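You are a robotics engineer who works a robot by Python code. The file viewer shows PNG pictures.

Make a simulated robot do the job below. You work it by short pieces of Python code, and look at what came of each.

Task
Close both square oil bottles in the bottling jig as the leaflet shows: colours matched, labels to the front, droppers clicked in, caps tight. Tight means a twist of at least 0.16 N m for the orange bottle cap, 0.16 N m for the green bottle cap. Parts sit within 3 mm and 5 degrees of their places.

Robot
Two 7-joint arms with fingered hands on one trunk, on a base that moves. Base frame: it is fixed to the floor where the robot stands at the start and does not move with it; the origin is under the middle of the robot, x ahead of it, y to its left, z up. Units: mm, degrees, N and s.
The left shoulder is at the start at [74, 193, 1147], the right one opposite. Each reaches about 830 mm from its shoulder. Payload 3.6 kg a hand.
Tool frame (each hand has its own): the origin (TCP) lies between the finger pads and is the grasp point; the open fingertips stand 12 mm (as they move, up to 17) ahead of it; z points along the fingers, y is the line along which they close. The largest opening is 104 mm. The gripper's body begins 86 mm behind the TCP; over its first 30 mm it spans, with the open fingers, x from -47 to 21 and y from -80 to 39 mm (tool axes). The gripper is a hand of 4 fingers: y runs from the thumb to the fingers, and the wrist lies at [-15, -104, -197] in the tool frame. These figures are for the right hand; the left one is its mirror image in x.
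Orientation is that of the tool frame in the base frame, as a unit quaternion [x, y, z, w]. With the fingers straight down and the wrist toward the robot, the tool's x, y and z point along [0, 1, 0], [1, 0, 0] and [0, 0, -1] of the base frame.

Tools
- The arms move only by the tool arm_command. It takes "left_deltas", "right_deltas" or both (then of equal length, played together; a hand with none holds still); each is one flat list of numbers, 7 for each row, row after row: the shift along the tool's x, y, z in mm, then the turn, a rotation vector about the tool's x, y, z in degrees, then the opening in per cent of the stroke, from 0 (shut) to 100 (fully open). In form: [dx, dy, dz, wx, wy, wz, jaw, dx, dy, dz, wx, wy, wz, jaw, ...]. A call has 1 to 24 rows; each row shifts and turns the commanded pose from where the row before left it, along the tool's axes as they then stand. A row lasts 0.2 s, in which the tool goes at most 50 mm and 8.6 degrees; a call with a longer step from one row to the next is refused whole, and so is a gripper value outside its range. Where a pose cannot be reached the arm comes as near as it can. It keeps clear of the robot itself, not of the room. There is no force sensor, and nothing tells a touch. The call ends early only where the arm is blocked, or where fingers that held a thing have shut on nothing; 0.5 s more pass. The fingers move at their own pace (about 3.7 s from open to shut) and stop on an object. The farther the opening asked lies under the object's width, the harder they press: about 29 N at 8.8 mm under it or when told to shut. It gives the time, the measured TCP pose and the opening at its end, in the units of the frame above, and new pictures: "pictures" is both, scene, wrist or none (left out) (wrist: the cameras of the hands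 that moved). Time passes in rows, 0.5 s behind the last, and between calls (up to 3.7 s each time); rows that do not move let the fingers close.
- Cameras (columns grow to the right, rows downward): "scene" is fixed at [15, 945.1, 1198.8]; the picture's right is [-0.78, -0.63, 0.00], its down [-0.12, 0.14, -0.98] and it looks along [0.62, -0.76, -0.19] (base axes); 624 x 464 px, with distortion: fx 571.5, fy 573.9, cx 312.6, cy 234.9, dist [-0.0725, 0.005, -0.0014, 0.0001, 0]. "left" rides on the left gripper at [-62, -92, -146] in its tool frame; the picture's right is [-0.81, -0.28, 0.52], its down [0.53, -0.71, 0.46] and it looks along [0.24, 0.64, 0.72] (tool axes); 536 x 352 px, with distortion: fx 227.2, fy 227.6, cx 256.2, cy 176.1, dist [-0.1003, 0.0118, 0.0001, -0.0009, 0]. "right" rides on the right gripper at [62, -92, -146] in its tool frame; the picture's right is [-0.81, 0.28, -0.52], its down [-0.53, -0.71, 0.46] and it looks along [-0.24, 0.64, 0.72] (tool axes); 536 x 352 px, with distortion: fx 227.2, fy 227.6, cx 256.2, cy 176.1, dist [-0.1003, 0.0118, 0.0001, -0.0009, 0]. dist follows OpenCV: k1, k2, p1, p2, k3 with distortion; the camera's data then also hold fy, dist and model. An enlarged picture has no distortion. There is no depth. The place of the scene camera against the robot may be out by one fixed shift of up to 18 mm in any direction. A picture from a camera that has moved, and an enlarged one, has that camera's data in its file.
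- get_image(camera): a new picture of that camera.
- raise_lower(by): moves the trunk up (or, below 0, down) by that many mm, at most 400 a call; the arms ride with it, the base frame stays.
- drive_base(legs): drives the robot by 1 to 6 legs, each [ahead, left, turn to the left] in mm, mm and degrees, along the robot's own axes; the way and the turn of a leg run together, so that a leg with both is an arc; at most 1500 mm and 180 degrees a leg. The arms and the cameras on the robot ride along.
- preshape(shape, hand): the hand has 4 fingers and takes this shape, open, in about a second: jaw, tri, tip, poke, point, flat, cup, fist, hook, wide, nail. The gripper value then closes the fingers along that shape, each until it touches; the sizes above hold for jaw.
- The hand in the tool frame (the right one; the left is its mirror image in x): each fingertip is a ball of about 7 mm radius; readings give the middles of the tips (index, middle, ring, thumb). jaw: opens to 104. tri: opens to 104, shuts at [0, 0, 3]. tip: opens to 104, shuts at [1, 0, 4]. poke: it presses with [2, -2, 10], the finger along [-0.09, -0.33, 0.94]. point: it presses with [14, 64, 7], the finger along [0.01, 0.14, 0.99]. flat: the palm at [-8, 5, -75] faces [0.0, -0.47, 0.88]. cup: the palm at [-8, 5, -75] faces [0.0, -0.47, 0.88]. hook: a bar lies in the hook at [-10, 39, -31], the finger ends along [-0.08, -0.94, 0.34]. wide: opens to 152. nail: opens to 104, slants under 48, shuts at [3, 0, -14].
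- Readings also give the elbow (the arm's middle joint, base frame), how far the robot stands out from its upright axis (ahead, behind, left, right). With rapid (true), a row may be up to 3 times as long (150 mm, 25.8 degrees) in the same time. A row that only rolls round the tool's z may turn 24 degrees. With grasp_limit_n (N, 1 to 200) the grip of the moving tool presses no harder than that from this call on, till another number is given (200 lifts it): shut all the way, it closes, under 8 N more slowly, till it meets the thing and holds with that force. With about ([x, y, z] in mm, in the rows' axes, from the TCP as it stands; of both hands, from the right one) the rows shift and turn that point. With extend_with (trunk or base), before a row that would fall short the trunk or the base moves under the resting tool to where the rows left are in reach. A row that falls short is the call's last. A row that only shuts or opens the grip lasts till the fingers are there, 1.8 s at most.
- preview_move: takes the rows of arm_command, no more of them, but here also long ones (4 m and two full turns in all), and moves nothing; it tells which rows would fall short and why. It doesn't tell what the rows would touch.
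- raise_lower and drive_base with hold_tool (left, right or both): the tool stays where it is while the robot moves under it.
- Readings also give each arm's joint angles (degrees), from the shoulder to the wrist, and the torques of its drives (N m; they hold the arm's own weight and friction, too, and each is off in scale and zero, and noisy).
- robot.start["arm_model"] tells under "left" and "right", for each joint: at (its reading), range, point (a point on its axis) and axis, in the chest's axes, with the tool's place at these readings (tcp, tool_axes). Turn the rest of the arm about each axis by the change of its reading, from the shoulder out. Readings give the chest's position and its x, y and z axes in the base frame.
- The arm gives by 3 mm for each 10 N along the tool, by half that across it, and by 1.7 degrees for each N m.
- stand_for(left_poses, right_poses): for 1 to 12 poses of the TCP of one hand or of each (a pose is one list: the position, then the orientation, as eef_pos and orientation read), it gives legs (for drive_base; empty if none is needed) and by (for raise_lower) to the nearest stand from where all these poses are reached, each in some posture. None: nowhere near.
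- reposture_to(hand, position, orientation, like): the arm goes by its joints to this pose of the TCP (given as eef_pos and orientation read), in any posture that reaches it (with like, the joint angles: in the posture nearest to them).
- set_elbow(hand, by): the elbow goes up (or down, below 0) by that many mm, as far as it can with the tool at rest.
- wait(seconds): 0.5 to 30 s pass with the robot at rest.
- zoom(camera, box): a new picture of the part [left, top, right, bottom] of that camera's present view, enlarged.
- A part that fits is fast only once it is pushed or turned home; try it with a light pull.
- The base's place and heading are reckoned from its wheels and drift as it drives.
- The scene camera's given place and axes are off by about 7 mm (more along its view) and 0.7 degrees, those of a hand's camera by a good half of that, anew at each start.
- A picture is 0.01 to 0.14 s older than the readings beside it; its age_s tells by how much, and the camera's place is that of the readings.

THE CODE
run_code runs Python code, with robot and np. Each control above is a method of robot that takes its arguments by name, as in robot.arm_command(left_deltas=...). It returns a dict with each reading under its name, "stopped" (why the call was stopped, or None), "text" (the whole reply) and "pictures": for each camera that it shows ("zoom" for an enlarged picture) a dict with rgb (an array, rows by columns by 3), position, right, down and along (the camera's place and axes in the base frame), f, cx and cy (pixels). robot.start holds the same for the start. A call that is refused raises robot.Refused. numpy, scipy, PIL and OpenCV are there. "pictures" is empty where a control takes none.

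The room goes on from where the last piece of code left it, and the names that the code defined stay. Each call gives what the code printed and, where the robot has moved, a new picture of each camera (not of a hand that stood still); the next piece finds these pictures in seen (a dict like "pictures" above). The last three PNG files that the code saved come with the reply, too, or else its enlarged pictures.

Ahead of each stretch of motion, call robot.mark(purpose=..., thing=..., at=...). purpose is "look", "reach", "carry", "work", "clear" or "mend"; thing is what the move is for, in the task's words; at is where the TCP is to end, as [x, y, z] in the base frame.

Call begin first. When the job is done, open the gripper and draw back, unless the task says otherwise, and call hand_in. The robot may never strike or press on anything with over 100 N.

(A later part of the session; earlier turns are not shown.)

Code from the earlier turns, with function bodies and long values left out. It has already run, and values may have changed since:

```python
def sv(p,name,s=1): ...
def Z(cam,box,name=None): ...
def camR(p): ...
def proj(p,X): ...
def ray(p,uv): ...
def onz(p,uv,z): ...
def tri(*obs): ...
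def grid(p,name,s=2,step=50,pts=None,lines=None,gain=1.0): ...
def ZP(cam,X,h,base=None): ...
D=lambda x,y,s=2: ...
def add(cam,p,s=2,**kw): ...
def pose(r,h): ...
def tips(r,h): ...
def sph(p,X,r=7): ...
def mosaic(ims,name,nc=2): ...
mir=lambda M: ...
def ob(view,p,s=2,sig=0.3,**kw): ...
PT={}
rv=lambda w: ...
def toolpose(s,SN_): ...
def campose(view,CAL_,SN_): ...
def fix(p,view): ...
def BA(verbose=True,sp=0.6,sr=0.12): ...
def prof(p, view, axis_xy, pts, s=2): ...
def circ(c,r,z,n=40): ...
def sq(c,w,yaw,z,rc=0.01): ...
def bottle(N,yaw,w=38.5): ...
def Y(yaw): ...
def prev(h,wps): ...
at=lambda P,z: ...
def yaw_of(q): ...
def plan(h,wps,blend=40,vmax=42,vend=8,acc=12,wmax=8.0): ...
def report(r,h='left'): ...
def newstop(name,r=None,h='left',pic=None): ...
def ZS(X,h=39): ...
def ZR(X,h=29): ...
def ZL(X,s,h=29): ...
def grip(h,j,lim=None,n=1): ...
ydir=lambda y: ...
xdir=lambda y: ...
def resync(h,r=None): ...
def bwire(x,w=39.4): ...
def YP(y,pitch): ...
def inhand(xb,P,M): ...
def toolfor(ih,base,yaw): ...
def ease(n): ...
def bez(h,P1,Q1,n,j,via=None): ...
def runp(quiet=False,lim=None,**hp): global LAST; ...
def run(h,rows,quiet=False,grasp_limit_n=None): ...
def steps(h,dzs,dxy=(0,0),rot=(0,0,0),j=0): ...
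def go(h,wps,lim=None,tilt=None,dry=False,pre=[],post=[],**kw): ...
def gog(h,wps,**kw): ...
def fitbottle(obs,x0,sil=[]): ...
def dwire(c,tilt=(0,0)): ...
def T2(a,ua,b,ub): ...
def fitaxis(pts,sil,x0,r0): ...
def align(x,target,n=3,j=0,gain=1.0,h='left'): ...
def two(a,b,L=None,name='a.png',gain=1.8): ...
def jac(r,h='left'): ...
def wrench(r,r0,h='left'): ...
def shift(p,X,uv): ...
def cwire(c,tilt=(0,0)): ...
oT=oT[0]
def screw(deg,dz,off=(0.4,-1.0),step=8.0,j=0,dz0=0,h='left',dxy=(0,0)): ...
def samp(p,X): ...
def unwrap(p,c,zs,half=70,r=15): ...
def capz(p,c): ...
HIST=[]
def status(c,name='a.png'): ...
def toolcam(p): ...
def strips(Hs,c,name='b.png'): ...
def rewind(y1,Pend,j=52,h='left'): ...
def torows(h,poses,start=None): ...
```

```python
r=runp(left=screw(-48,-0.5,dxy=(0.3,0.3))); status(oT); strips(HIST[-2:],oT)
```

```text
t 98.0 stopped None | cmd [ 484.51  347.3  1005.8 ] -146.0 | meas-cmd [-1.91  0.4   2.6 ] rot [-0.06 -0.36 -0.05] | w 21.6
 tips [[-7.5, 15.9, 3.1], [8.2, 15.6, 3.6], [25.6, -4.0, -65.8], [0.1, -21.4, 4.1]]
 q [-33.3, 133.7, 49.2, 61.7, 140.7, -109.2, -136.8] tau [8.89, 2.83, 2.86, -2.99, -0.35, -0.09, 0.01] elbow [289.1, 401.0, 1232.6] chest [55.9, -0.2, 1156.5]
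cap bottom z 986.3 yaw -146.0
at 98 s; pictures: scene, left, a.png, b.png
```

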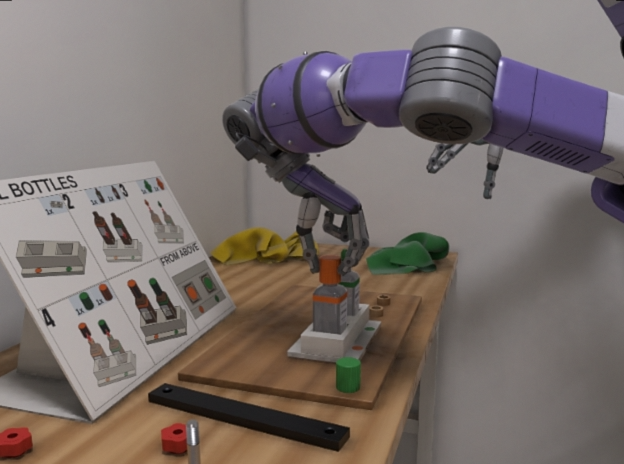

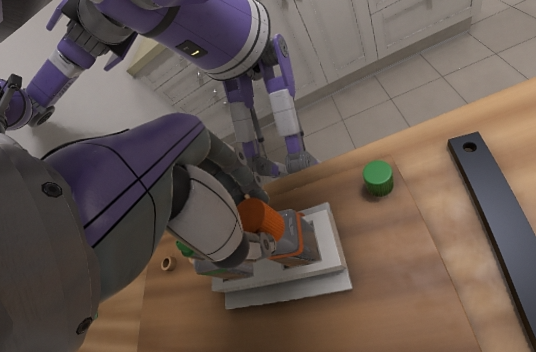

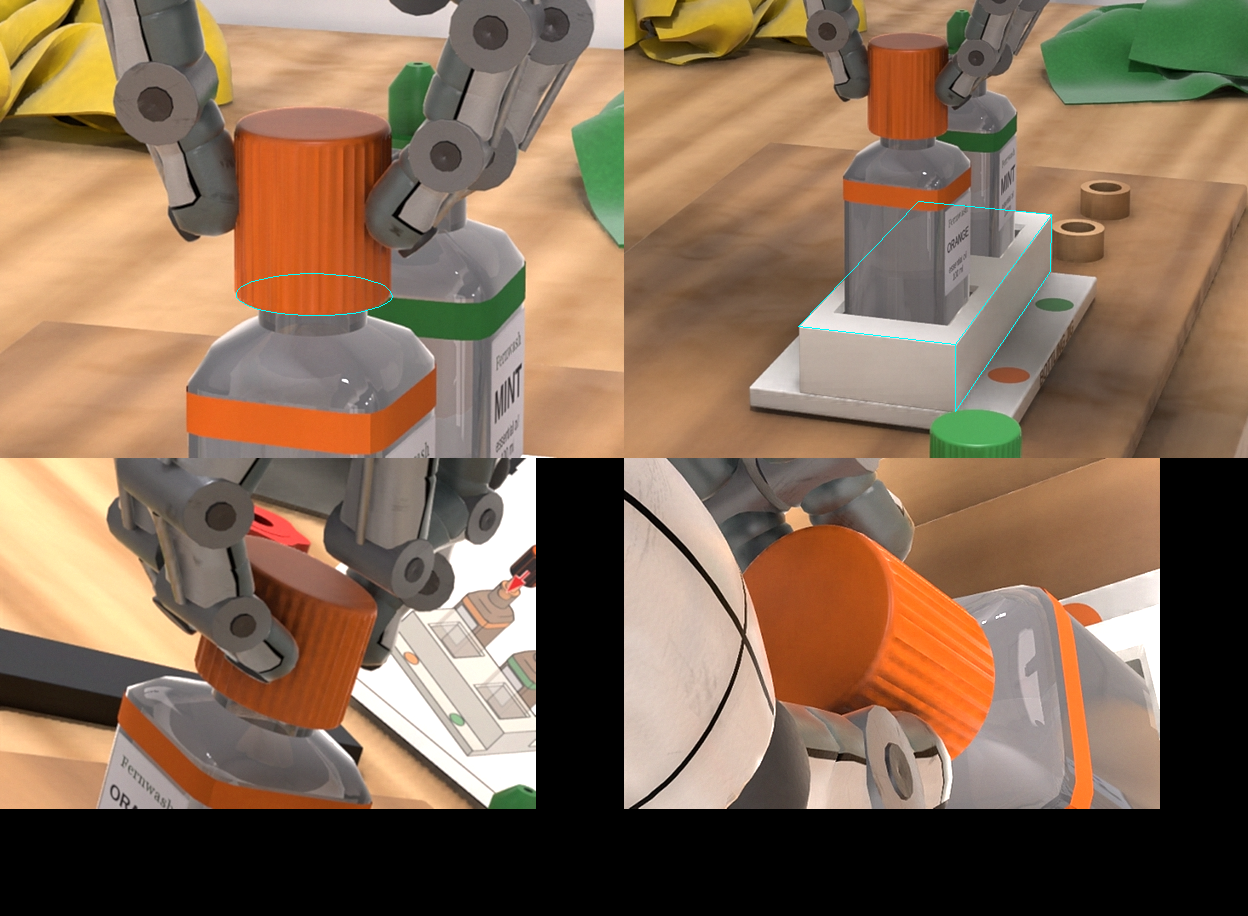

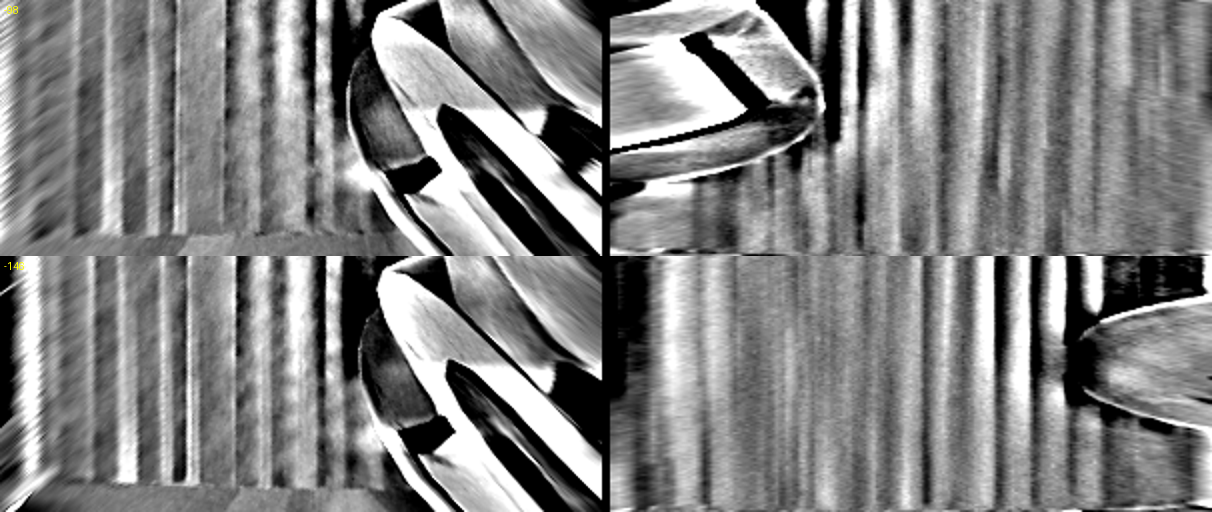

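```python
r=runp(left=screw(-14,-0.1),quiet=True); status(oT)
ps=rewind(110,[484.4,347.7,1009.5])
t=robot.preview_move(left_deltas=torows('left',ps))['text'].split('\n')[0]; print(t); assert t.startswith('every')
ps+=[(ps[-1][0],ps[-1][1],0)]*2
r=runp(left=ps,lim=13); assert not r['stopped']; status(oT)
r=runp(left=screw(-48,-0.4,dz0=-3,dxy=(0,-0.4))); status(oT); strips(HIST[-4:],oT)
```

```text
cap bottom z 986.2 yaw -160.0
every row is in reach
t 105.7 stopped None | cmd [ 484.4  347.7 1009.5] 110.0 | meas-cmd [-1.3  1.2  0.2] rot [ 0.15 -0.21  0.15] | w 22.0
 tips [[-8.6, 16.0, 4.6], [9.4, 14.9, 3.1], [24.3, -6.8, -62.0], [-0.5, -22.0, 2.6]]
 q [-15.3, 140.1, 34.7, 98.2, 101.8, -97.7, 148.0] tau [9.86, 4.93, 3.54, -4.04, -0.28, -0.44, 0.1] elbow [267.7, 379.1, 1305.9] chest [56.4, 0.3, 1156.5]
cap bottom z 986.4 yaw 110.0
t 107.5 stopped None | cmd [ 485.19  346.92 1006.1 ] 62.0 | meas-cmd [-0.49  2.48  1.1 ] rot [ 0.11 -0.5   0.23] | w 21.2
 tips [[-8.6, 16.0, 4.6], [10.1, 14.8, 3.3], [25.3, -4.8, -65.3], [-0.2, -20.7, 2.9]]
 q [-4.5, 126.5, 31.3, 118.3, 77.1, -82.8, 115.5] tau [6.12, 5.5, 3.08, -0.74, 0.28, 0.38, -0.01] elbow [204.3, 435.6, 1294.9] chest [56.5, 1.2, 1157.1]
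cap bottom z 986.0 yaw 62.0
at 107 s; pictures: scene, left, a.png, b.png
```

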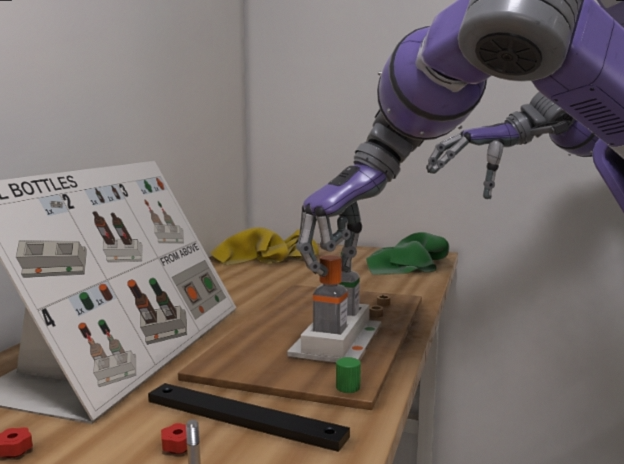

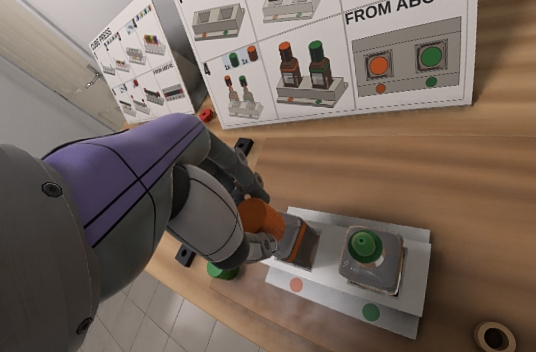

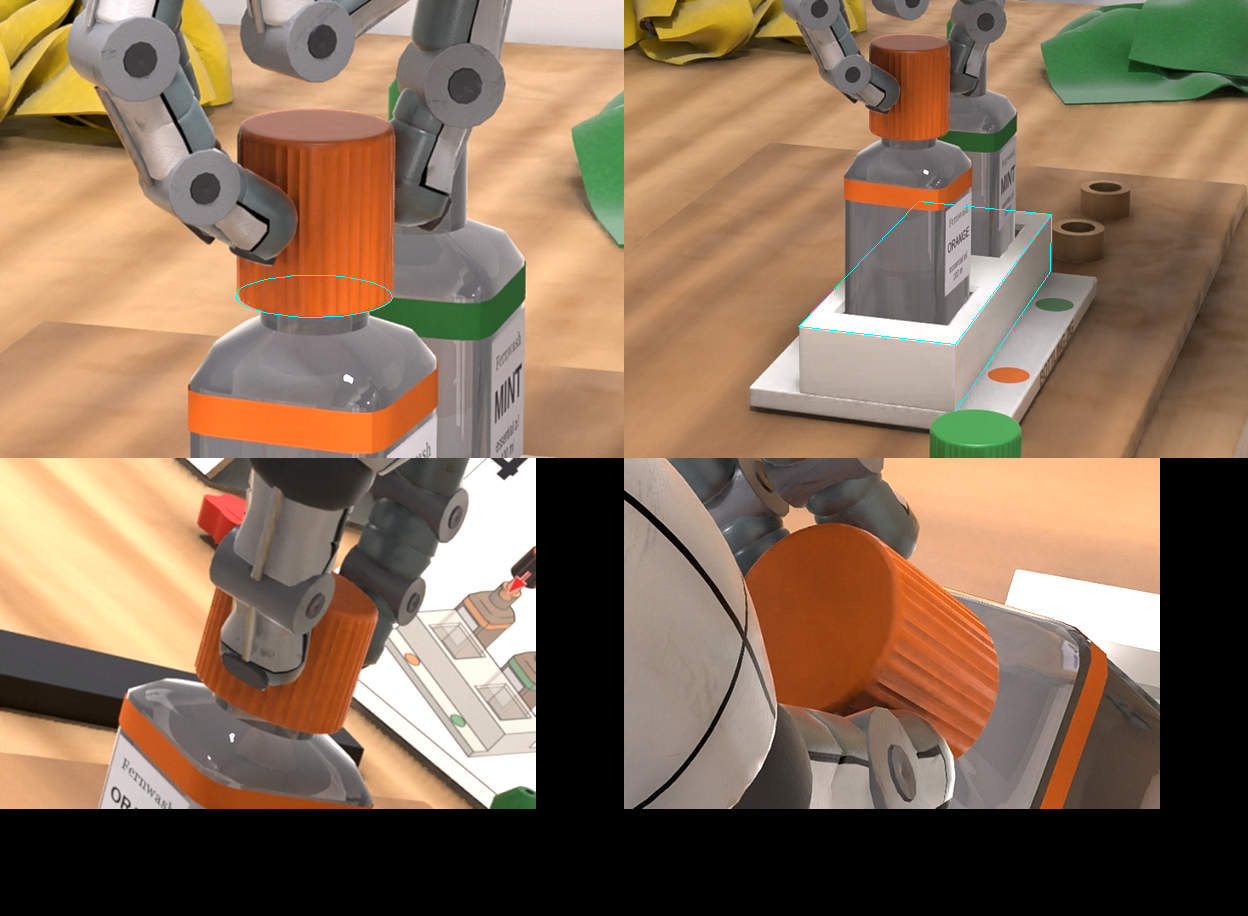

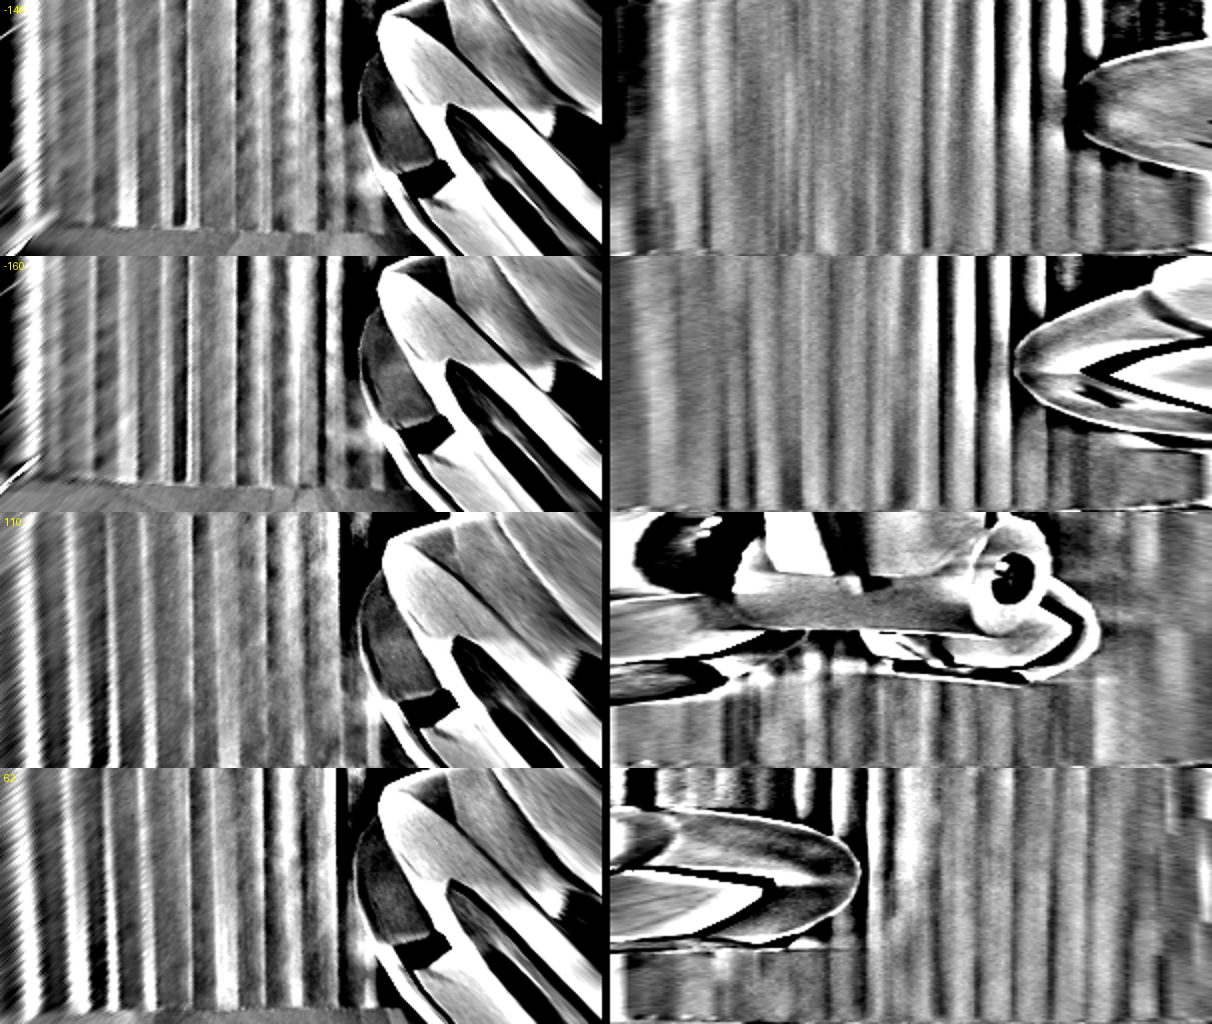

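```python
r=runp(left=screw(-40,-0.4,dxy=(0.2,-0.2))); status(oT); strips(HIST[-2:],oT)
```

```text
t 108.9 stopped None | cmd [ 485.64  346.03 1005.7 ] 22.0 | meas-cmd [0.56 1.87 1.7 ] rot [ 0.28 -0.61  0.17] | w 21.2
 tips [[-8.6, 16.0, 4.6], [10.1, 14.8, 3.3], [25.3, -4.8, -65.3], [-0.2, -20.7, 2.9]]
 q [6.4, 108.8, 25.5, 123.2, 68.8, -66.4, 72.5] tau [4.64, 7.36, 3.79, -0.74, 0.21, 0.04, 0.09] elbow [144.7, 484.2, 1239.1] chest [56.8, 0.8, 1157.1]
cap bottom z 985.5 yaw 22.0
at 109 s; pictures: scene, left, a.png, b.png
```

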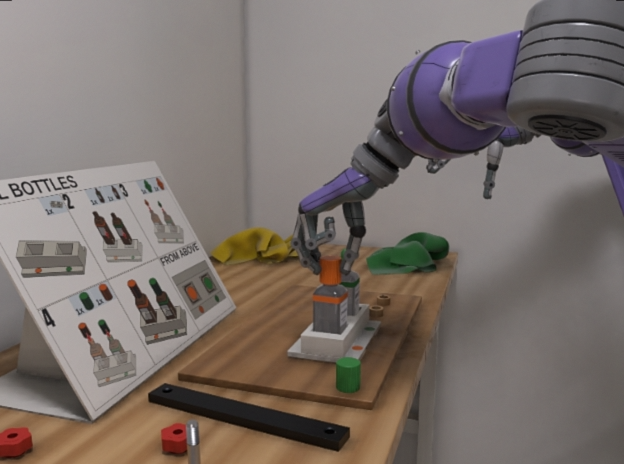

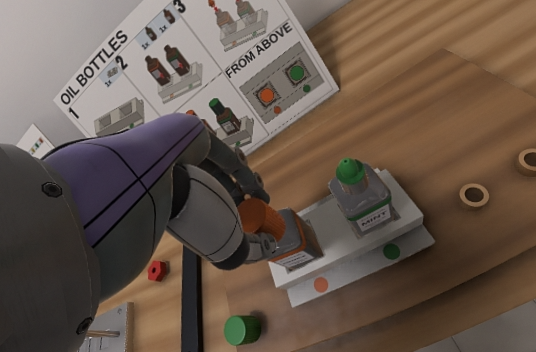

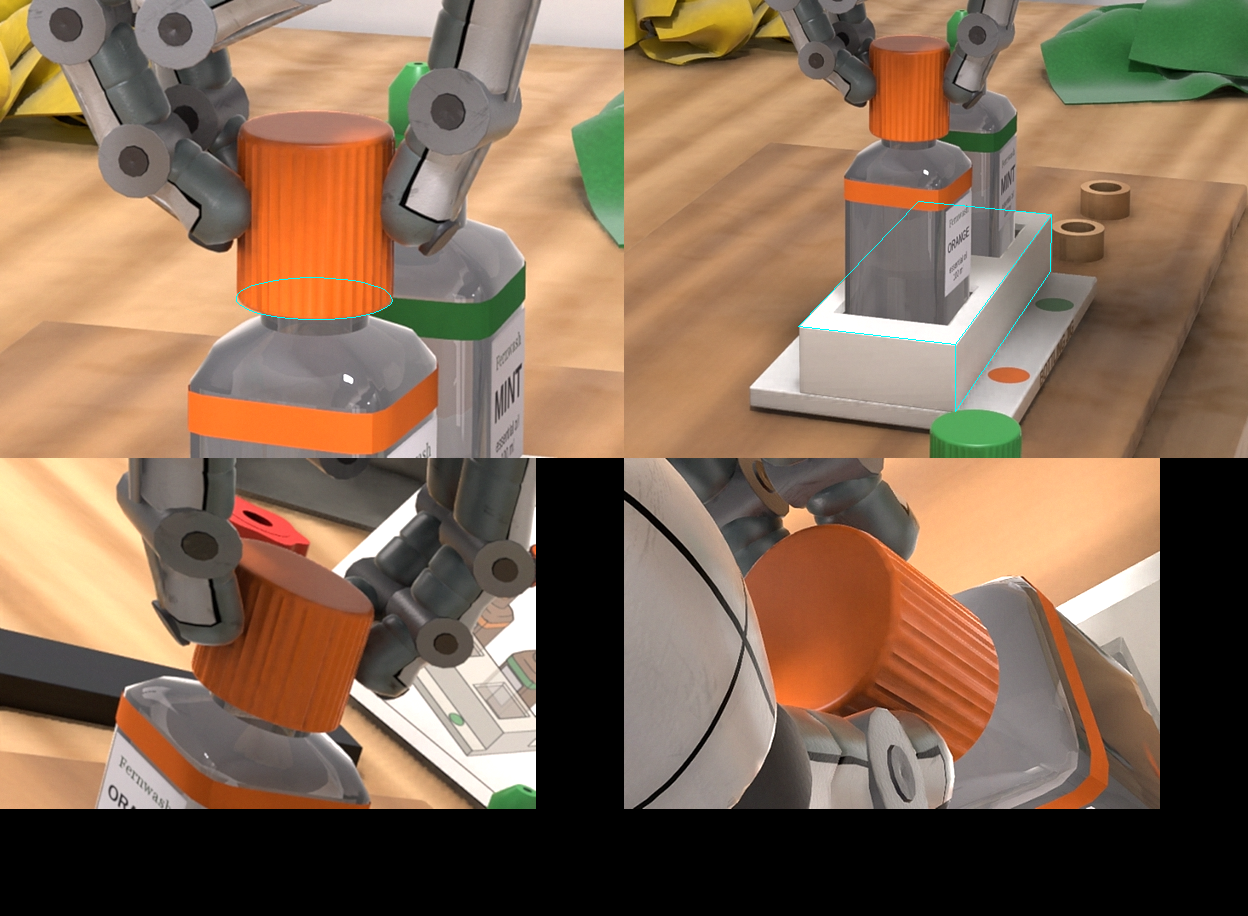

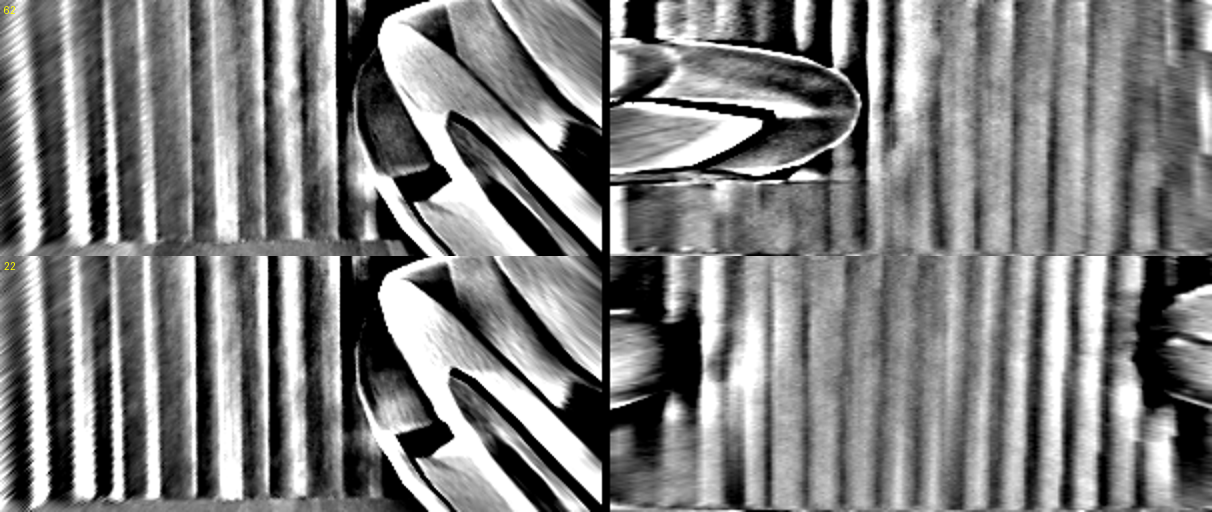

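```python
r=runp(left=screw(-40,-0.4,dxy=(0.2,0.2))); status(oT); strips(HIST[-2:],oT)
```

```text
t 110.3 stopped None | cmd [ 485.59  345.53 1005.3 ] -18.0 | meas-cmd [0.41 2.97 1.6 ] rot [ 0.26 -0.94  0.27] | w 21.2
 tips [[-8.6, 16.0, 4.6], [10.1, 14.8, 3.3], [25.3, -4.8, -65.3], [-0.2, -20.7, 2.9]]
 q [10.6, 98.2, 24.6, 114.2, 91.5, -54.4, 11.8] tau [4.13, 8.19, 3.83, -0.42, 0.29, -0.06, 0.06] elbow [115.5, 501.6, 1190.6] chest [56.9, 0.8, 1157.0]
cap bottom z 985.3 yaw -18.0
at 110 s; pictures: scene, left, a.png, b.png
```

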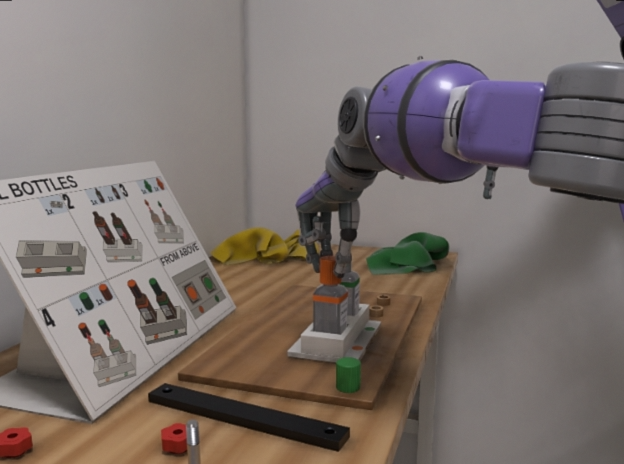

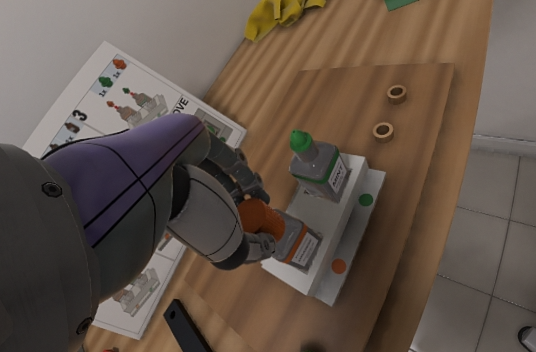

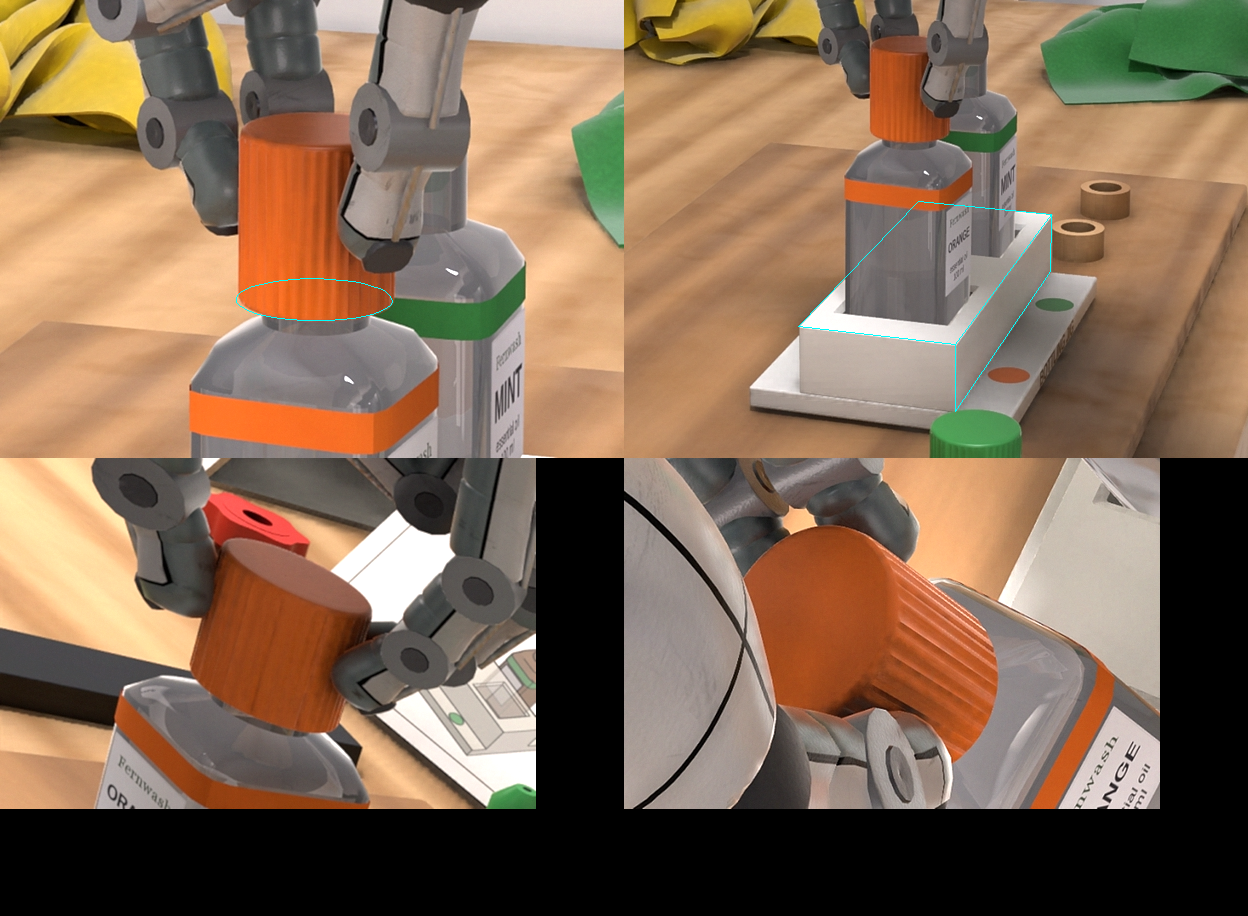

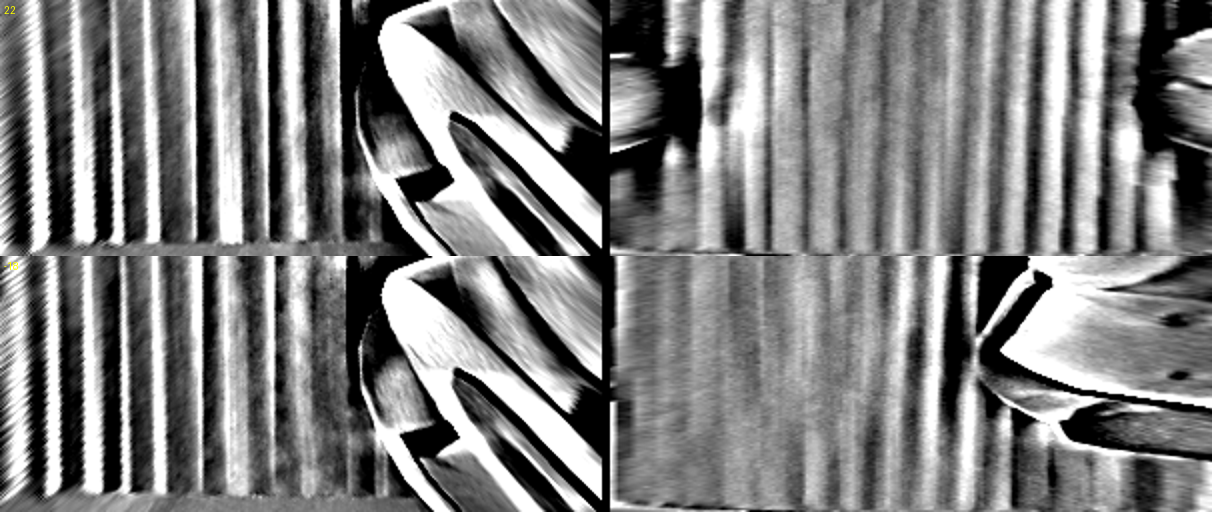

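```python
r=runp(left=screw(-40,-0.4,dxy=(0.6,0.7))); status(oT); strips(HIST[-2:],oT)
```

```text
t 111.7 stopped None | cmd [ 485.56  345.86 1004.9 ] -58.0 | meas-cmd [1.44 0.14 0.7 ] rot [ 0.08 -0.69  0.52] | w 22.3
 tips [[-7.7, 16.2, 4.3], [9.5, 13.8, 3.4], [25.3, -4.8, -65.3], [-4.6, -20.8, 3.6]]
 q [-5.5, 106.4, 33.7, 95.5, 131.2, -59.8, -52.2] tau [4.99, 7.73, 4.13, -0.27, 0.29, -0.53, -0.12] elbow [153.7, 485.0, 1214.9] chest [57.0, -0.3, 1154.4]
cap bottom z 985.1 yaw -58.0
at 112 s; pictures: scene, left, a.png, b.png
```

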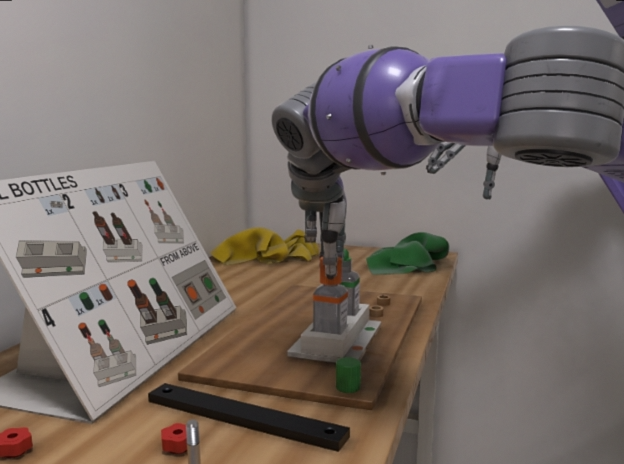

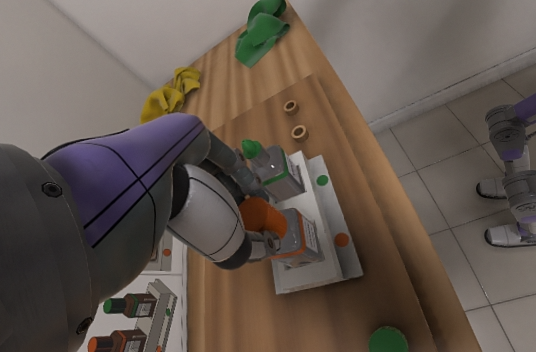

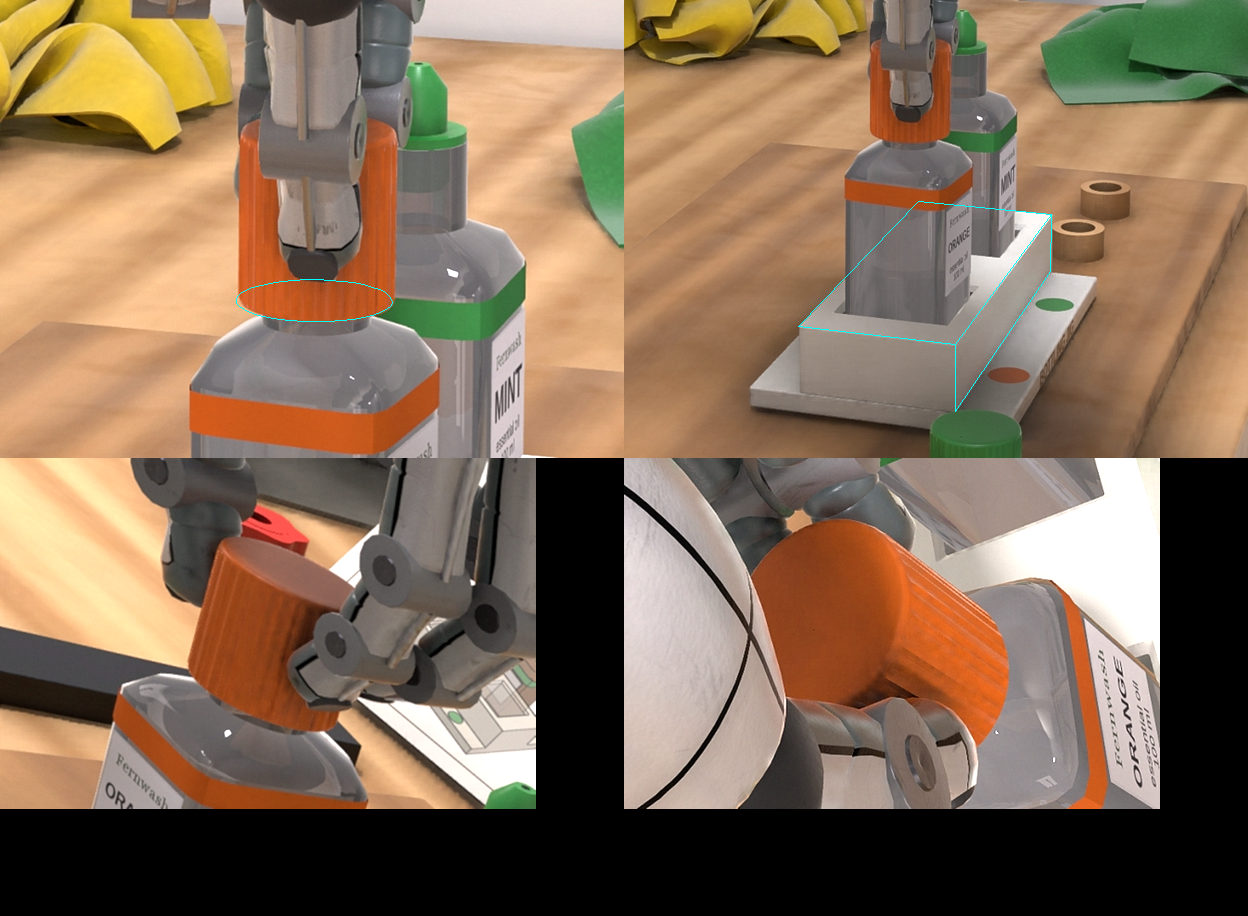

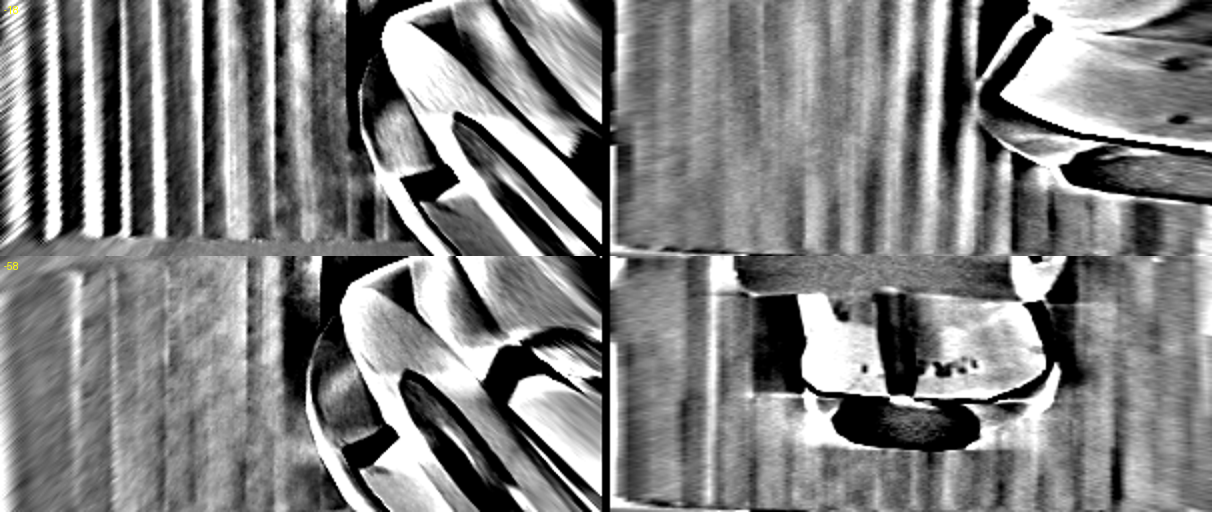

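```python
for h in HIST: print(round(h['yaw']),h['z'].round(2),h['r']['left_joint torques'],h['r']['left_fingertips'][3])
ref=[h for h in HIST if abs(h['yaw']+58)<1][0]
wrench(LAST,ref['r']); print(jac(LAST)[0].round(3))
def dots(j):
    out=[]
    for k in ('od','gd'):
        u,v=proj(j,PT[k])[0]; u0,v0=int(u)-26,int(v)-11; I=j['rgb'][v0:v0+24,u0:u0+53].astype(float)
        s=(I[...,0]-I[...,1]>45) if k=='od' else (I[...,1]-I[...,0]>12); yy,xx=np.nonzero(s); out.append(onz(j,(xx.mean()+u0,yy.mean()+v0),PT[k][2])[:2])
    return np.array(out).ravel()
for h in (HIST[0],ref,HIST[-2],HIST[-1]): print(dots(h['j']))
mosaic([grid(h['w'],None,step=0,gain=2.2) for h in HIST[-2:]],'a.png',1)
```

```text
135 990.7 [8.9, 3.92, 2.91, -3.58, -0.06, -0.58, 0.07] [-1.4, -19.5, 3.1]
15 989.8 [5.06, 7.23, 3.64, -1.57, 0.05, 0.25, 0.0] [-0.6, -19.7, 3.1]
-105 989.1 [7.66, 4.7, 3.47, -1.36, 0.31, -0.13, 0.1] [-0.6, -19.7, 3.1]
-145 988.65 [8.38, 4.1, 2.79, -2.33, -0.01, -0.34, 0.02] [-0.4, -19.4, 2.9]
-161 988.6 [8.59, 3.58, 2.45, -1.85, 0.12, -0.2, 0.08] [0.1, -19.6, 3.0]
110 988.55 [9.39, 4.65, 3.77, -3.4, -0.41, -0.5, 0.09] [-0.1, -29.2, 2.8]
110 988.5 [9.68, 4.46, 3.75, -3.88, -0.38, -0.63, 0.14] [-0.3, -20.7, 3.1]
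70 988.3 [7.3, 5.22, 2.95, -1.57, 0.07, 0.02, -0.06] [-1.2, -20.7, 3.6]
30 987.95 [5.07, 7.38, 3.47, -0.7, 0.15, 0.22, 0.04] [-0.4, -19.6, 2.8]
-18 987.5 [4.57, 8.13, 4.33, -1.06, 0.15, 0.25, 0.08] [-0.4, -19.6, 2.8]
-58 987.4 [5.49, 7.86, 3.19, -0.07, 0.24, -0.32, 0.17] [0.1, -21.4, 4.1]
-98 986.75 [6.82, 5.69, 2.96, -1.87, -0.06, -0.45, 0.08] [0.1, -21.4, 4.1]
-146 986.3 [8.89, 2.83, 2.86, -2.99, -0.35, -0.09, 0.01] [0.1, -21.4, 4.1]
-160 986.2 [9.25, 3.19, 2.27, -3.24, -0.45, -0.14, 0.1] [0.1, -21.4, 4.1]
110 986.4 [9.86, 4.93, 3.54, -4.04, -0.28, -0.44, 0.1] [-0.5, -22.0, 2.6]
62 986.0 [6.12, 5.5, 3.08, -0.74, 0.28, 0.38, -0.01] [-0.2, -20.7, 2.9]
22 985.5 [4.64, 7.36, 3.79, -0.74, 0.21, 0.04, 0.09] [-0.2, -20.7, 2.9]
-18 985.3 [4.13, 8.19, 3.83, -0.42, 0.29, -0.06, 0.06] [-0.2, -20.7, 2.9]
-58 985.1 [4.99, 7.73, 4.13, -0.27, 0.29, -0.53, -0.12] [-4.6, -20.8, 3.6]
force on hand [ 0.48 -0.98 -1.78] moment [ 0.08 -0.01  0.4 ] +- [0.57 0.47 0.53 0.08 0.1  0.06]
[[ 0.14 -0.    0.41  0.   -1.   -0.  ]
 [ 0.09 -0.12  0.13  0.82  0.   -0.58]
 [ 0.17 -0.12  0.37 -0.16 -0.96 -0.23]
 [-0.18 -0.33 -0.08 -0.01  0.23 -0.97]
 [-0.04 -0.19  0.08 -0.97  0.25  0.07]
 [ 0.21 -0.01  0.06 -0.19 -0.86  0.47]
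 [-0.02 -0.03  0.01 -0.33  0.51  0.8 ]]
[447.48 333.54 475.95 259.03]
code68:9: RuntimeWarning: Mean of empty slice.
  s=(I[...,0]-I[...,1]>45) if k=='od' else (I[...,1]-I[...,0]>12); yy,xx=np.nonzero(s); out.append(onz(j,(xx.mean()+u0,yy.mean()+v0),PT[k][2])[:2])
numpy/_core/_methods.py:144: RuntimeWarning: invalid value encountered in scalar divide
  ret = ret.dtype.type(ret / rcount)
[   nan    nan 476.17 258.87]
[445.59 335.3  475.97 258.83]
[   nan    nan 476.09 258.89]
at 112 s; pictures: a.png
```

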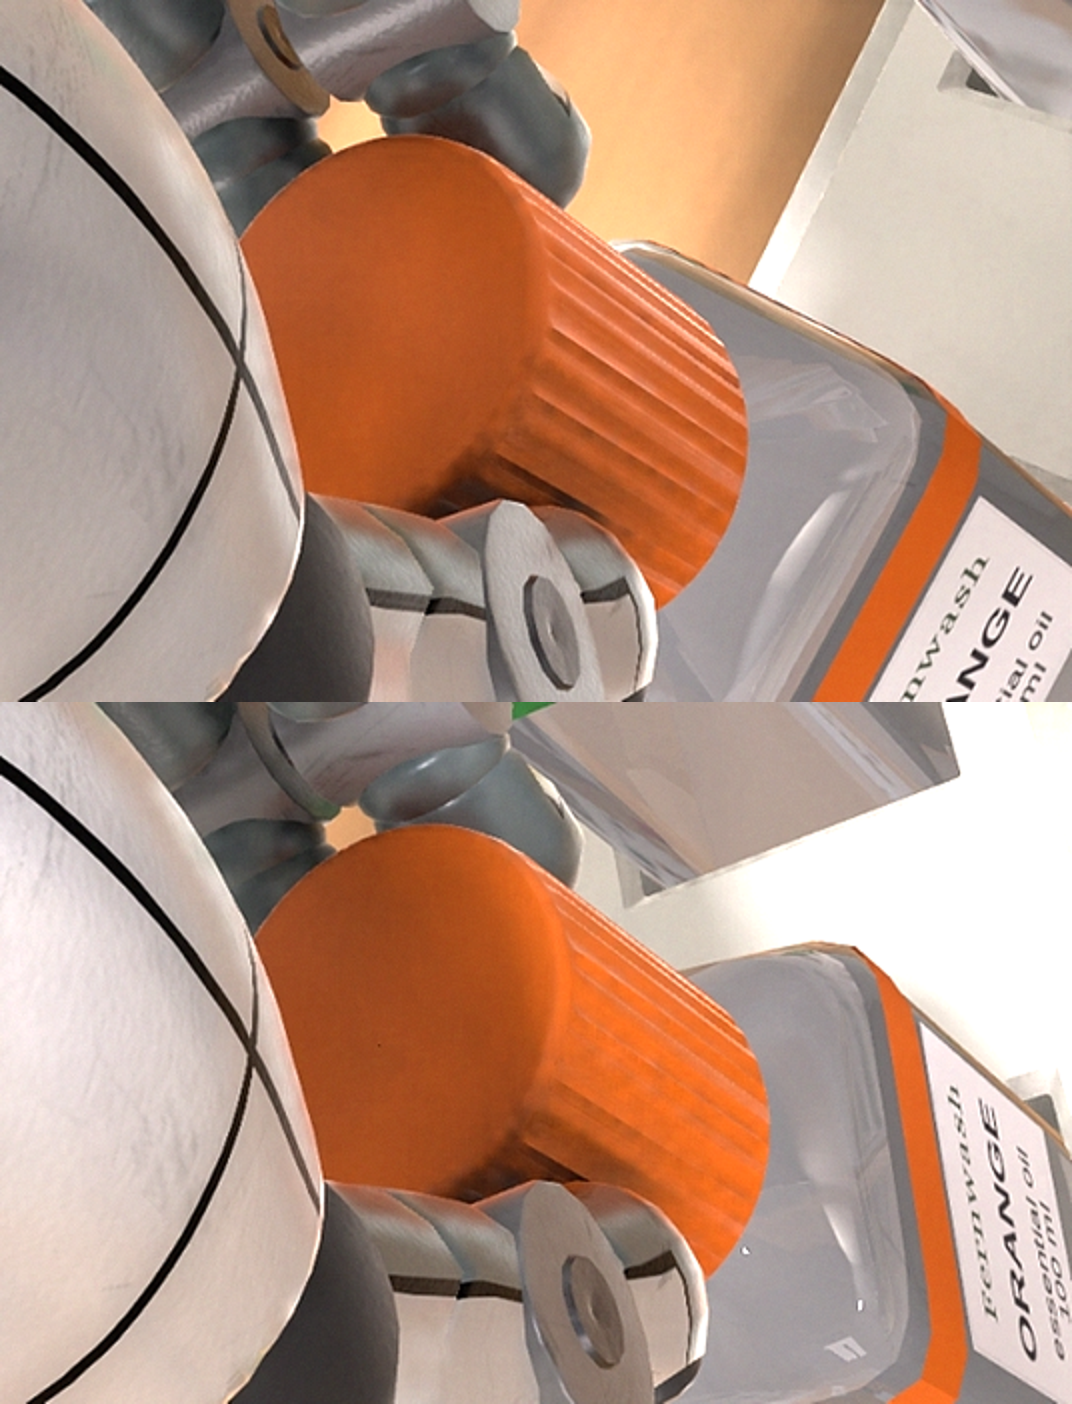

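```python
r=runp(left=screw(-10,-0.5,step=3.4,dz0=-1),lim=18); status(oT); strips(HIST[-2:],oT)
TQ=[r['left_joint torques']]+[robot.wait(seconds=0.5)['left_joint torques'] for _ in range(2)]
print(np.array(TQ)); rm=dict(r); rm['left_joint torques']=np.mean(TQ,0); wrench(rm,ref['r']); print(dots(HIST[-1]['j'])[2:])
```

```text
t 113.1 stopped None | cmd [ 485.37  345.85 1003.4 ] -68.0 | meas-cmd [0.33 0.15 3.2 ] rot [ 0.13 -0.67  0.6 ] | w 20.9
 tips [[-7.7, 16.2, 4.3], [9.5, 13.8, 3.4], [25.3, -4.8, -65.3], [-2.1, -21.1, 3.3]]
 q [-10.6, 109.5, 36.7, 90.3, 137.8, -65.1, -64.7] tau [5.29, 6.95, 3.86, -1.03, 0.14, -0.62, -0.11] elbow [169.2, 482.1, 1222.7] chest [56.7, -0.3, 1154.4]
cap bottom z 985.05 yaw -68.0
[[ 5.29  6.95  3.86 -1.03  0.14 -0.62 -0.11]
 [ 5.74  7.25  3.73 -0.34  0.13 -0.49 -0.18]
 [ 5.49  6.95  3.76 -0.4   0.15 -0.53 -0.08]]
force on hand [ 0.56 -2.07 -1.75] moment [0.13 0.03 0.35] +- [0.55 0.46 0.52 0.08 0.1  0.06]
[476.1  258.84]
at 114 s; pictures: scene, left, a.png, b.png
```

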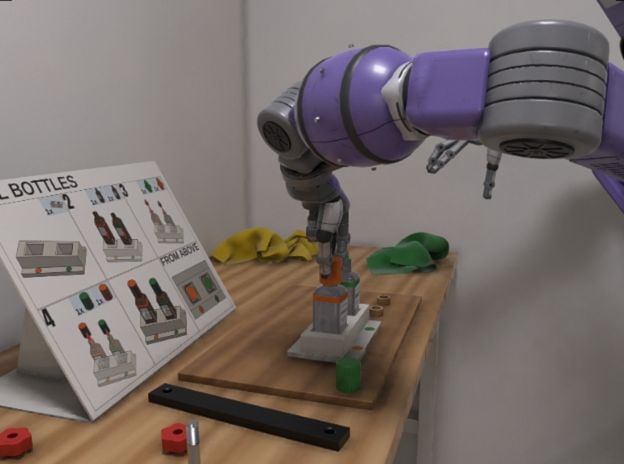

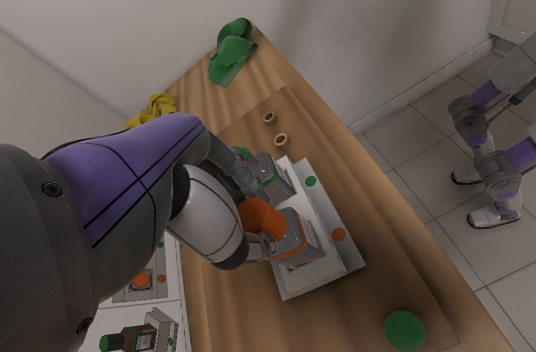

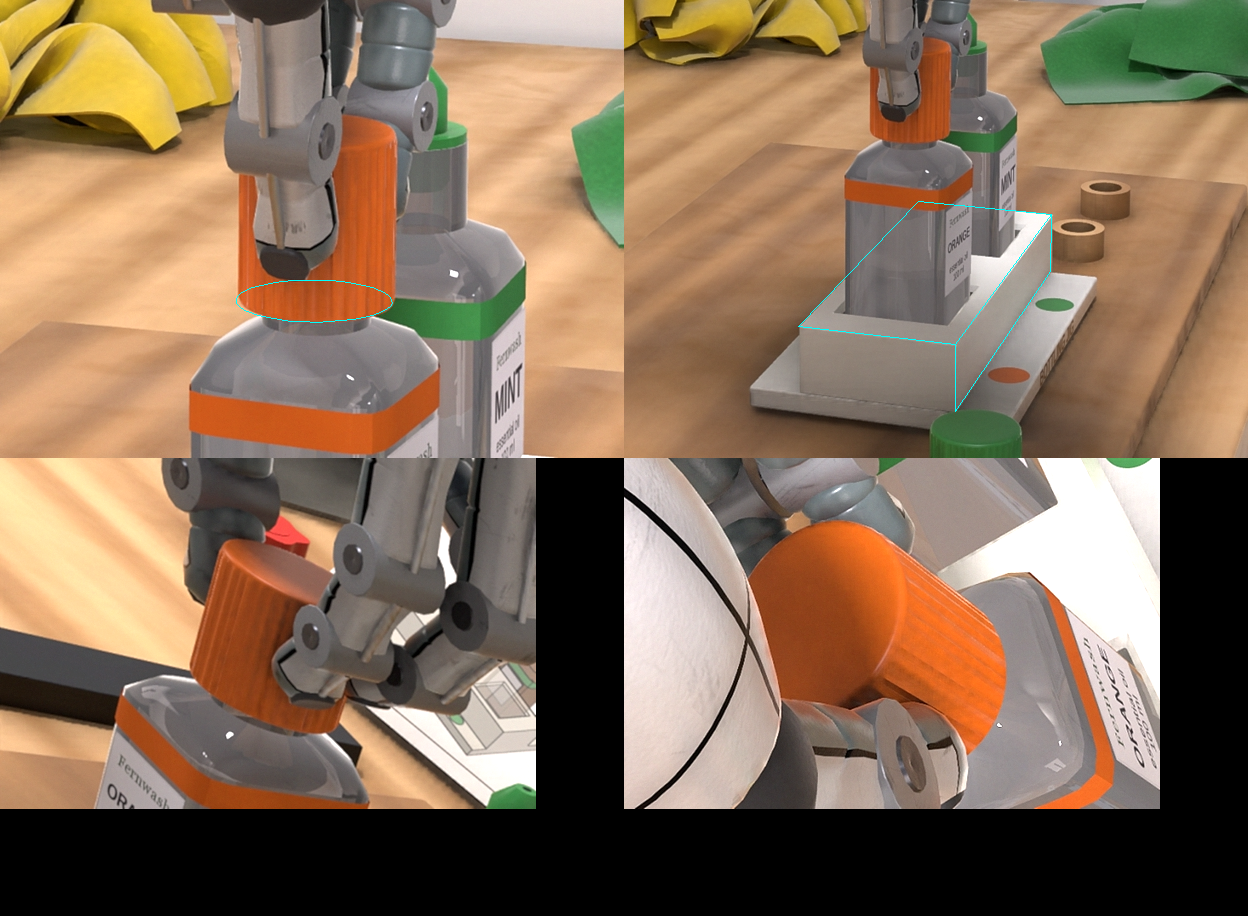

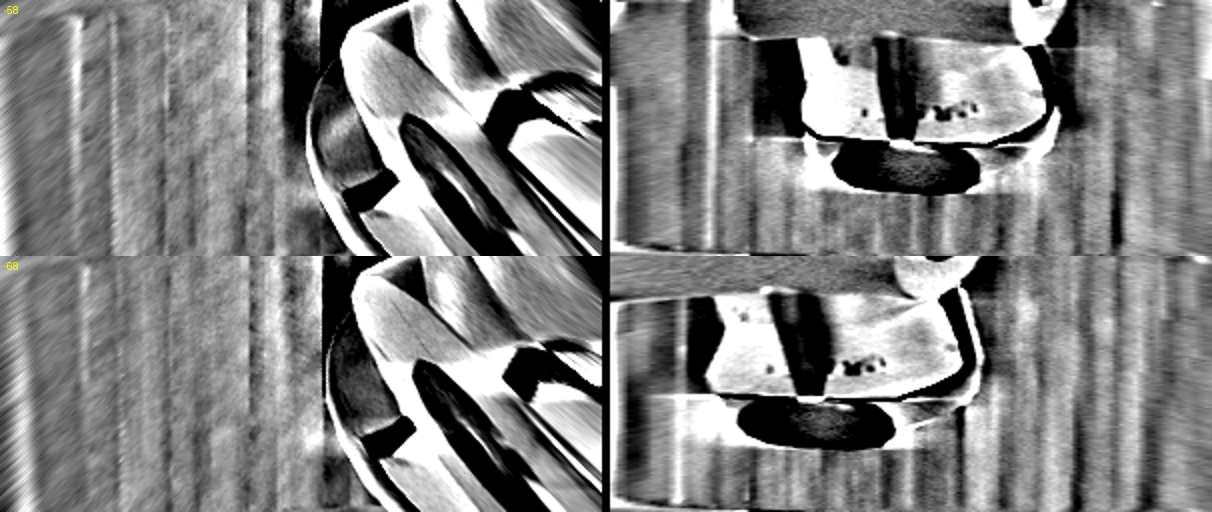

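```python
r=runp(left=screw(-10,-0.3,step=3.4,dxy=(0,0.3))); status(oT); strips(HIST[-3:],oT)
TQ=[r['left_joint torques']]+[robot.wait(seconds=0.5)['left_joint torques'] for _ in range(1)]
print(np.array(TQ)); rm=dict(r); rm['left_joint torques']=np.mean(TQ,0); wrench(rm,ref['r']); print(dots(HIST[-1]['j'])[2:])
```

```text
t 115.1 stopped None | cmd [ 485.18  346.16 1003.1 ] -78.0 | meas-cmd [1.42 0.54 2.1 ] rot [-0.13 -0.94  0.97] | w 19.6
 tips [[-7.7, 16.2, 4.3], [9.0, 12.8, 2.2], [25.3, -4.8, -65.3], [5.0, -19.4, 1.7]]
 q [-15.2, 112.5, 39.3, 85.6, 142.4, -70.5, -75.8] tau [5.2, 6.68, 2.6, 0.16, 0.08, -1.6, 0.01] elbow [185.5, 474.1, 1224.8] chest [57.2, -0.3, 1154.4]
cap bottom z 984.95 yaw -78.0
[[ 5.2   6.68  2.6   0.16  0.08 -1.6   0.01]
 [ 5.24  6.74  2.86  0.12  0.06 -1.64  0.07]]
force on hand [ 5.21 -2.73 -1.85] moment [0.08 0.02 0.31] +- [0.53 0.46 0.52 0.08 0.1  0.06]
[476.11 258.84]
at 116 s; pictures: scene, left, a.png, b.png
```

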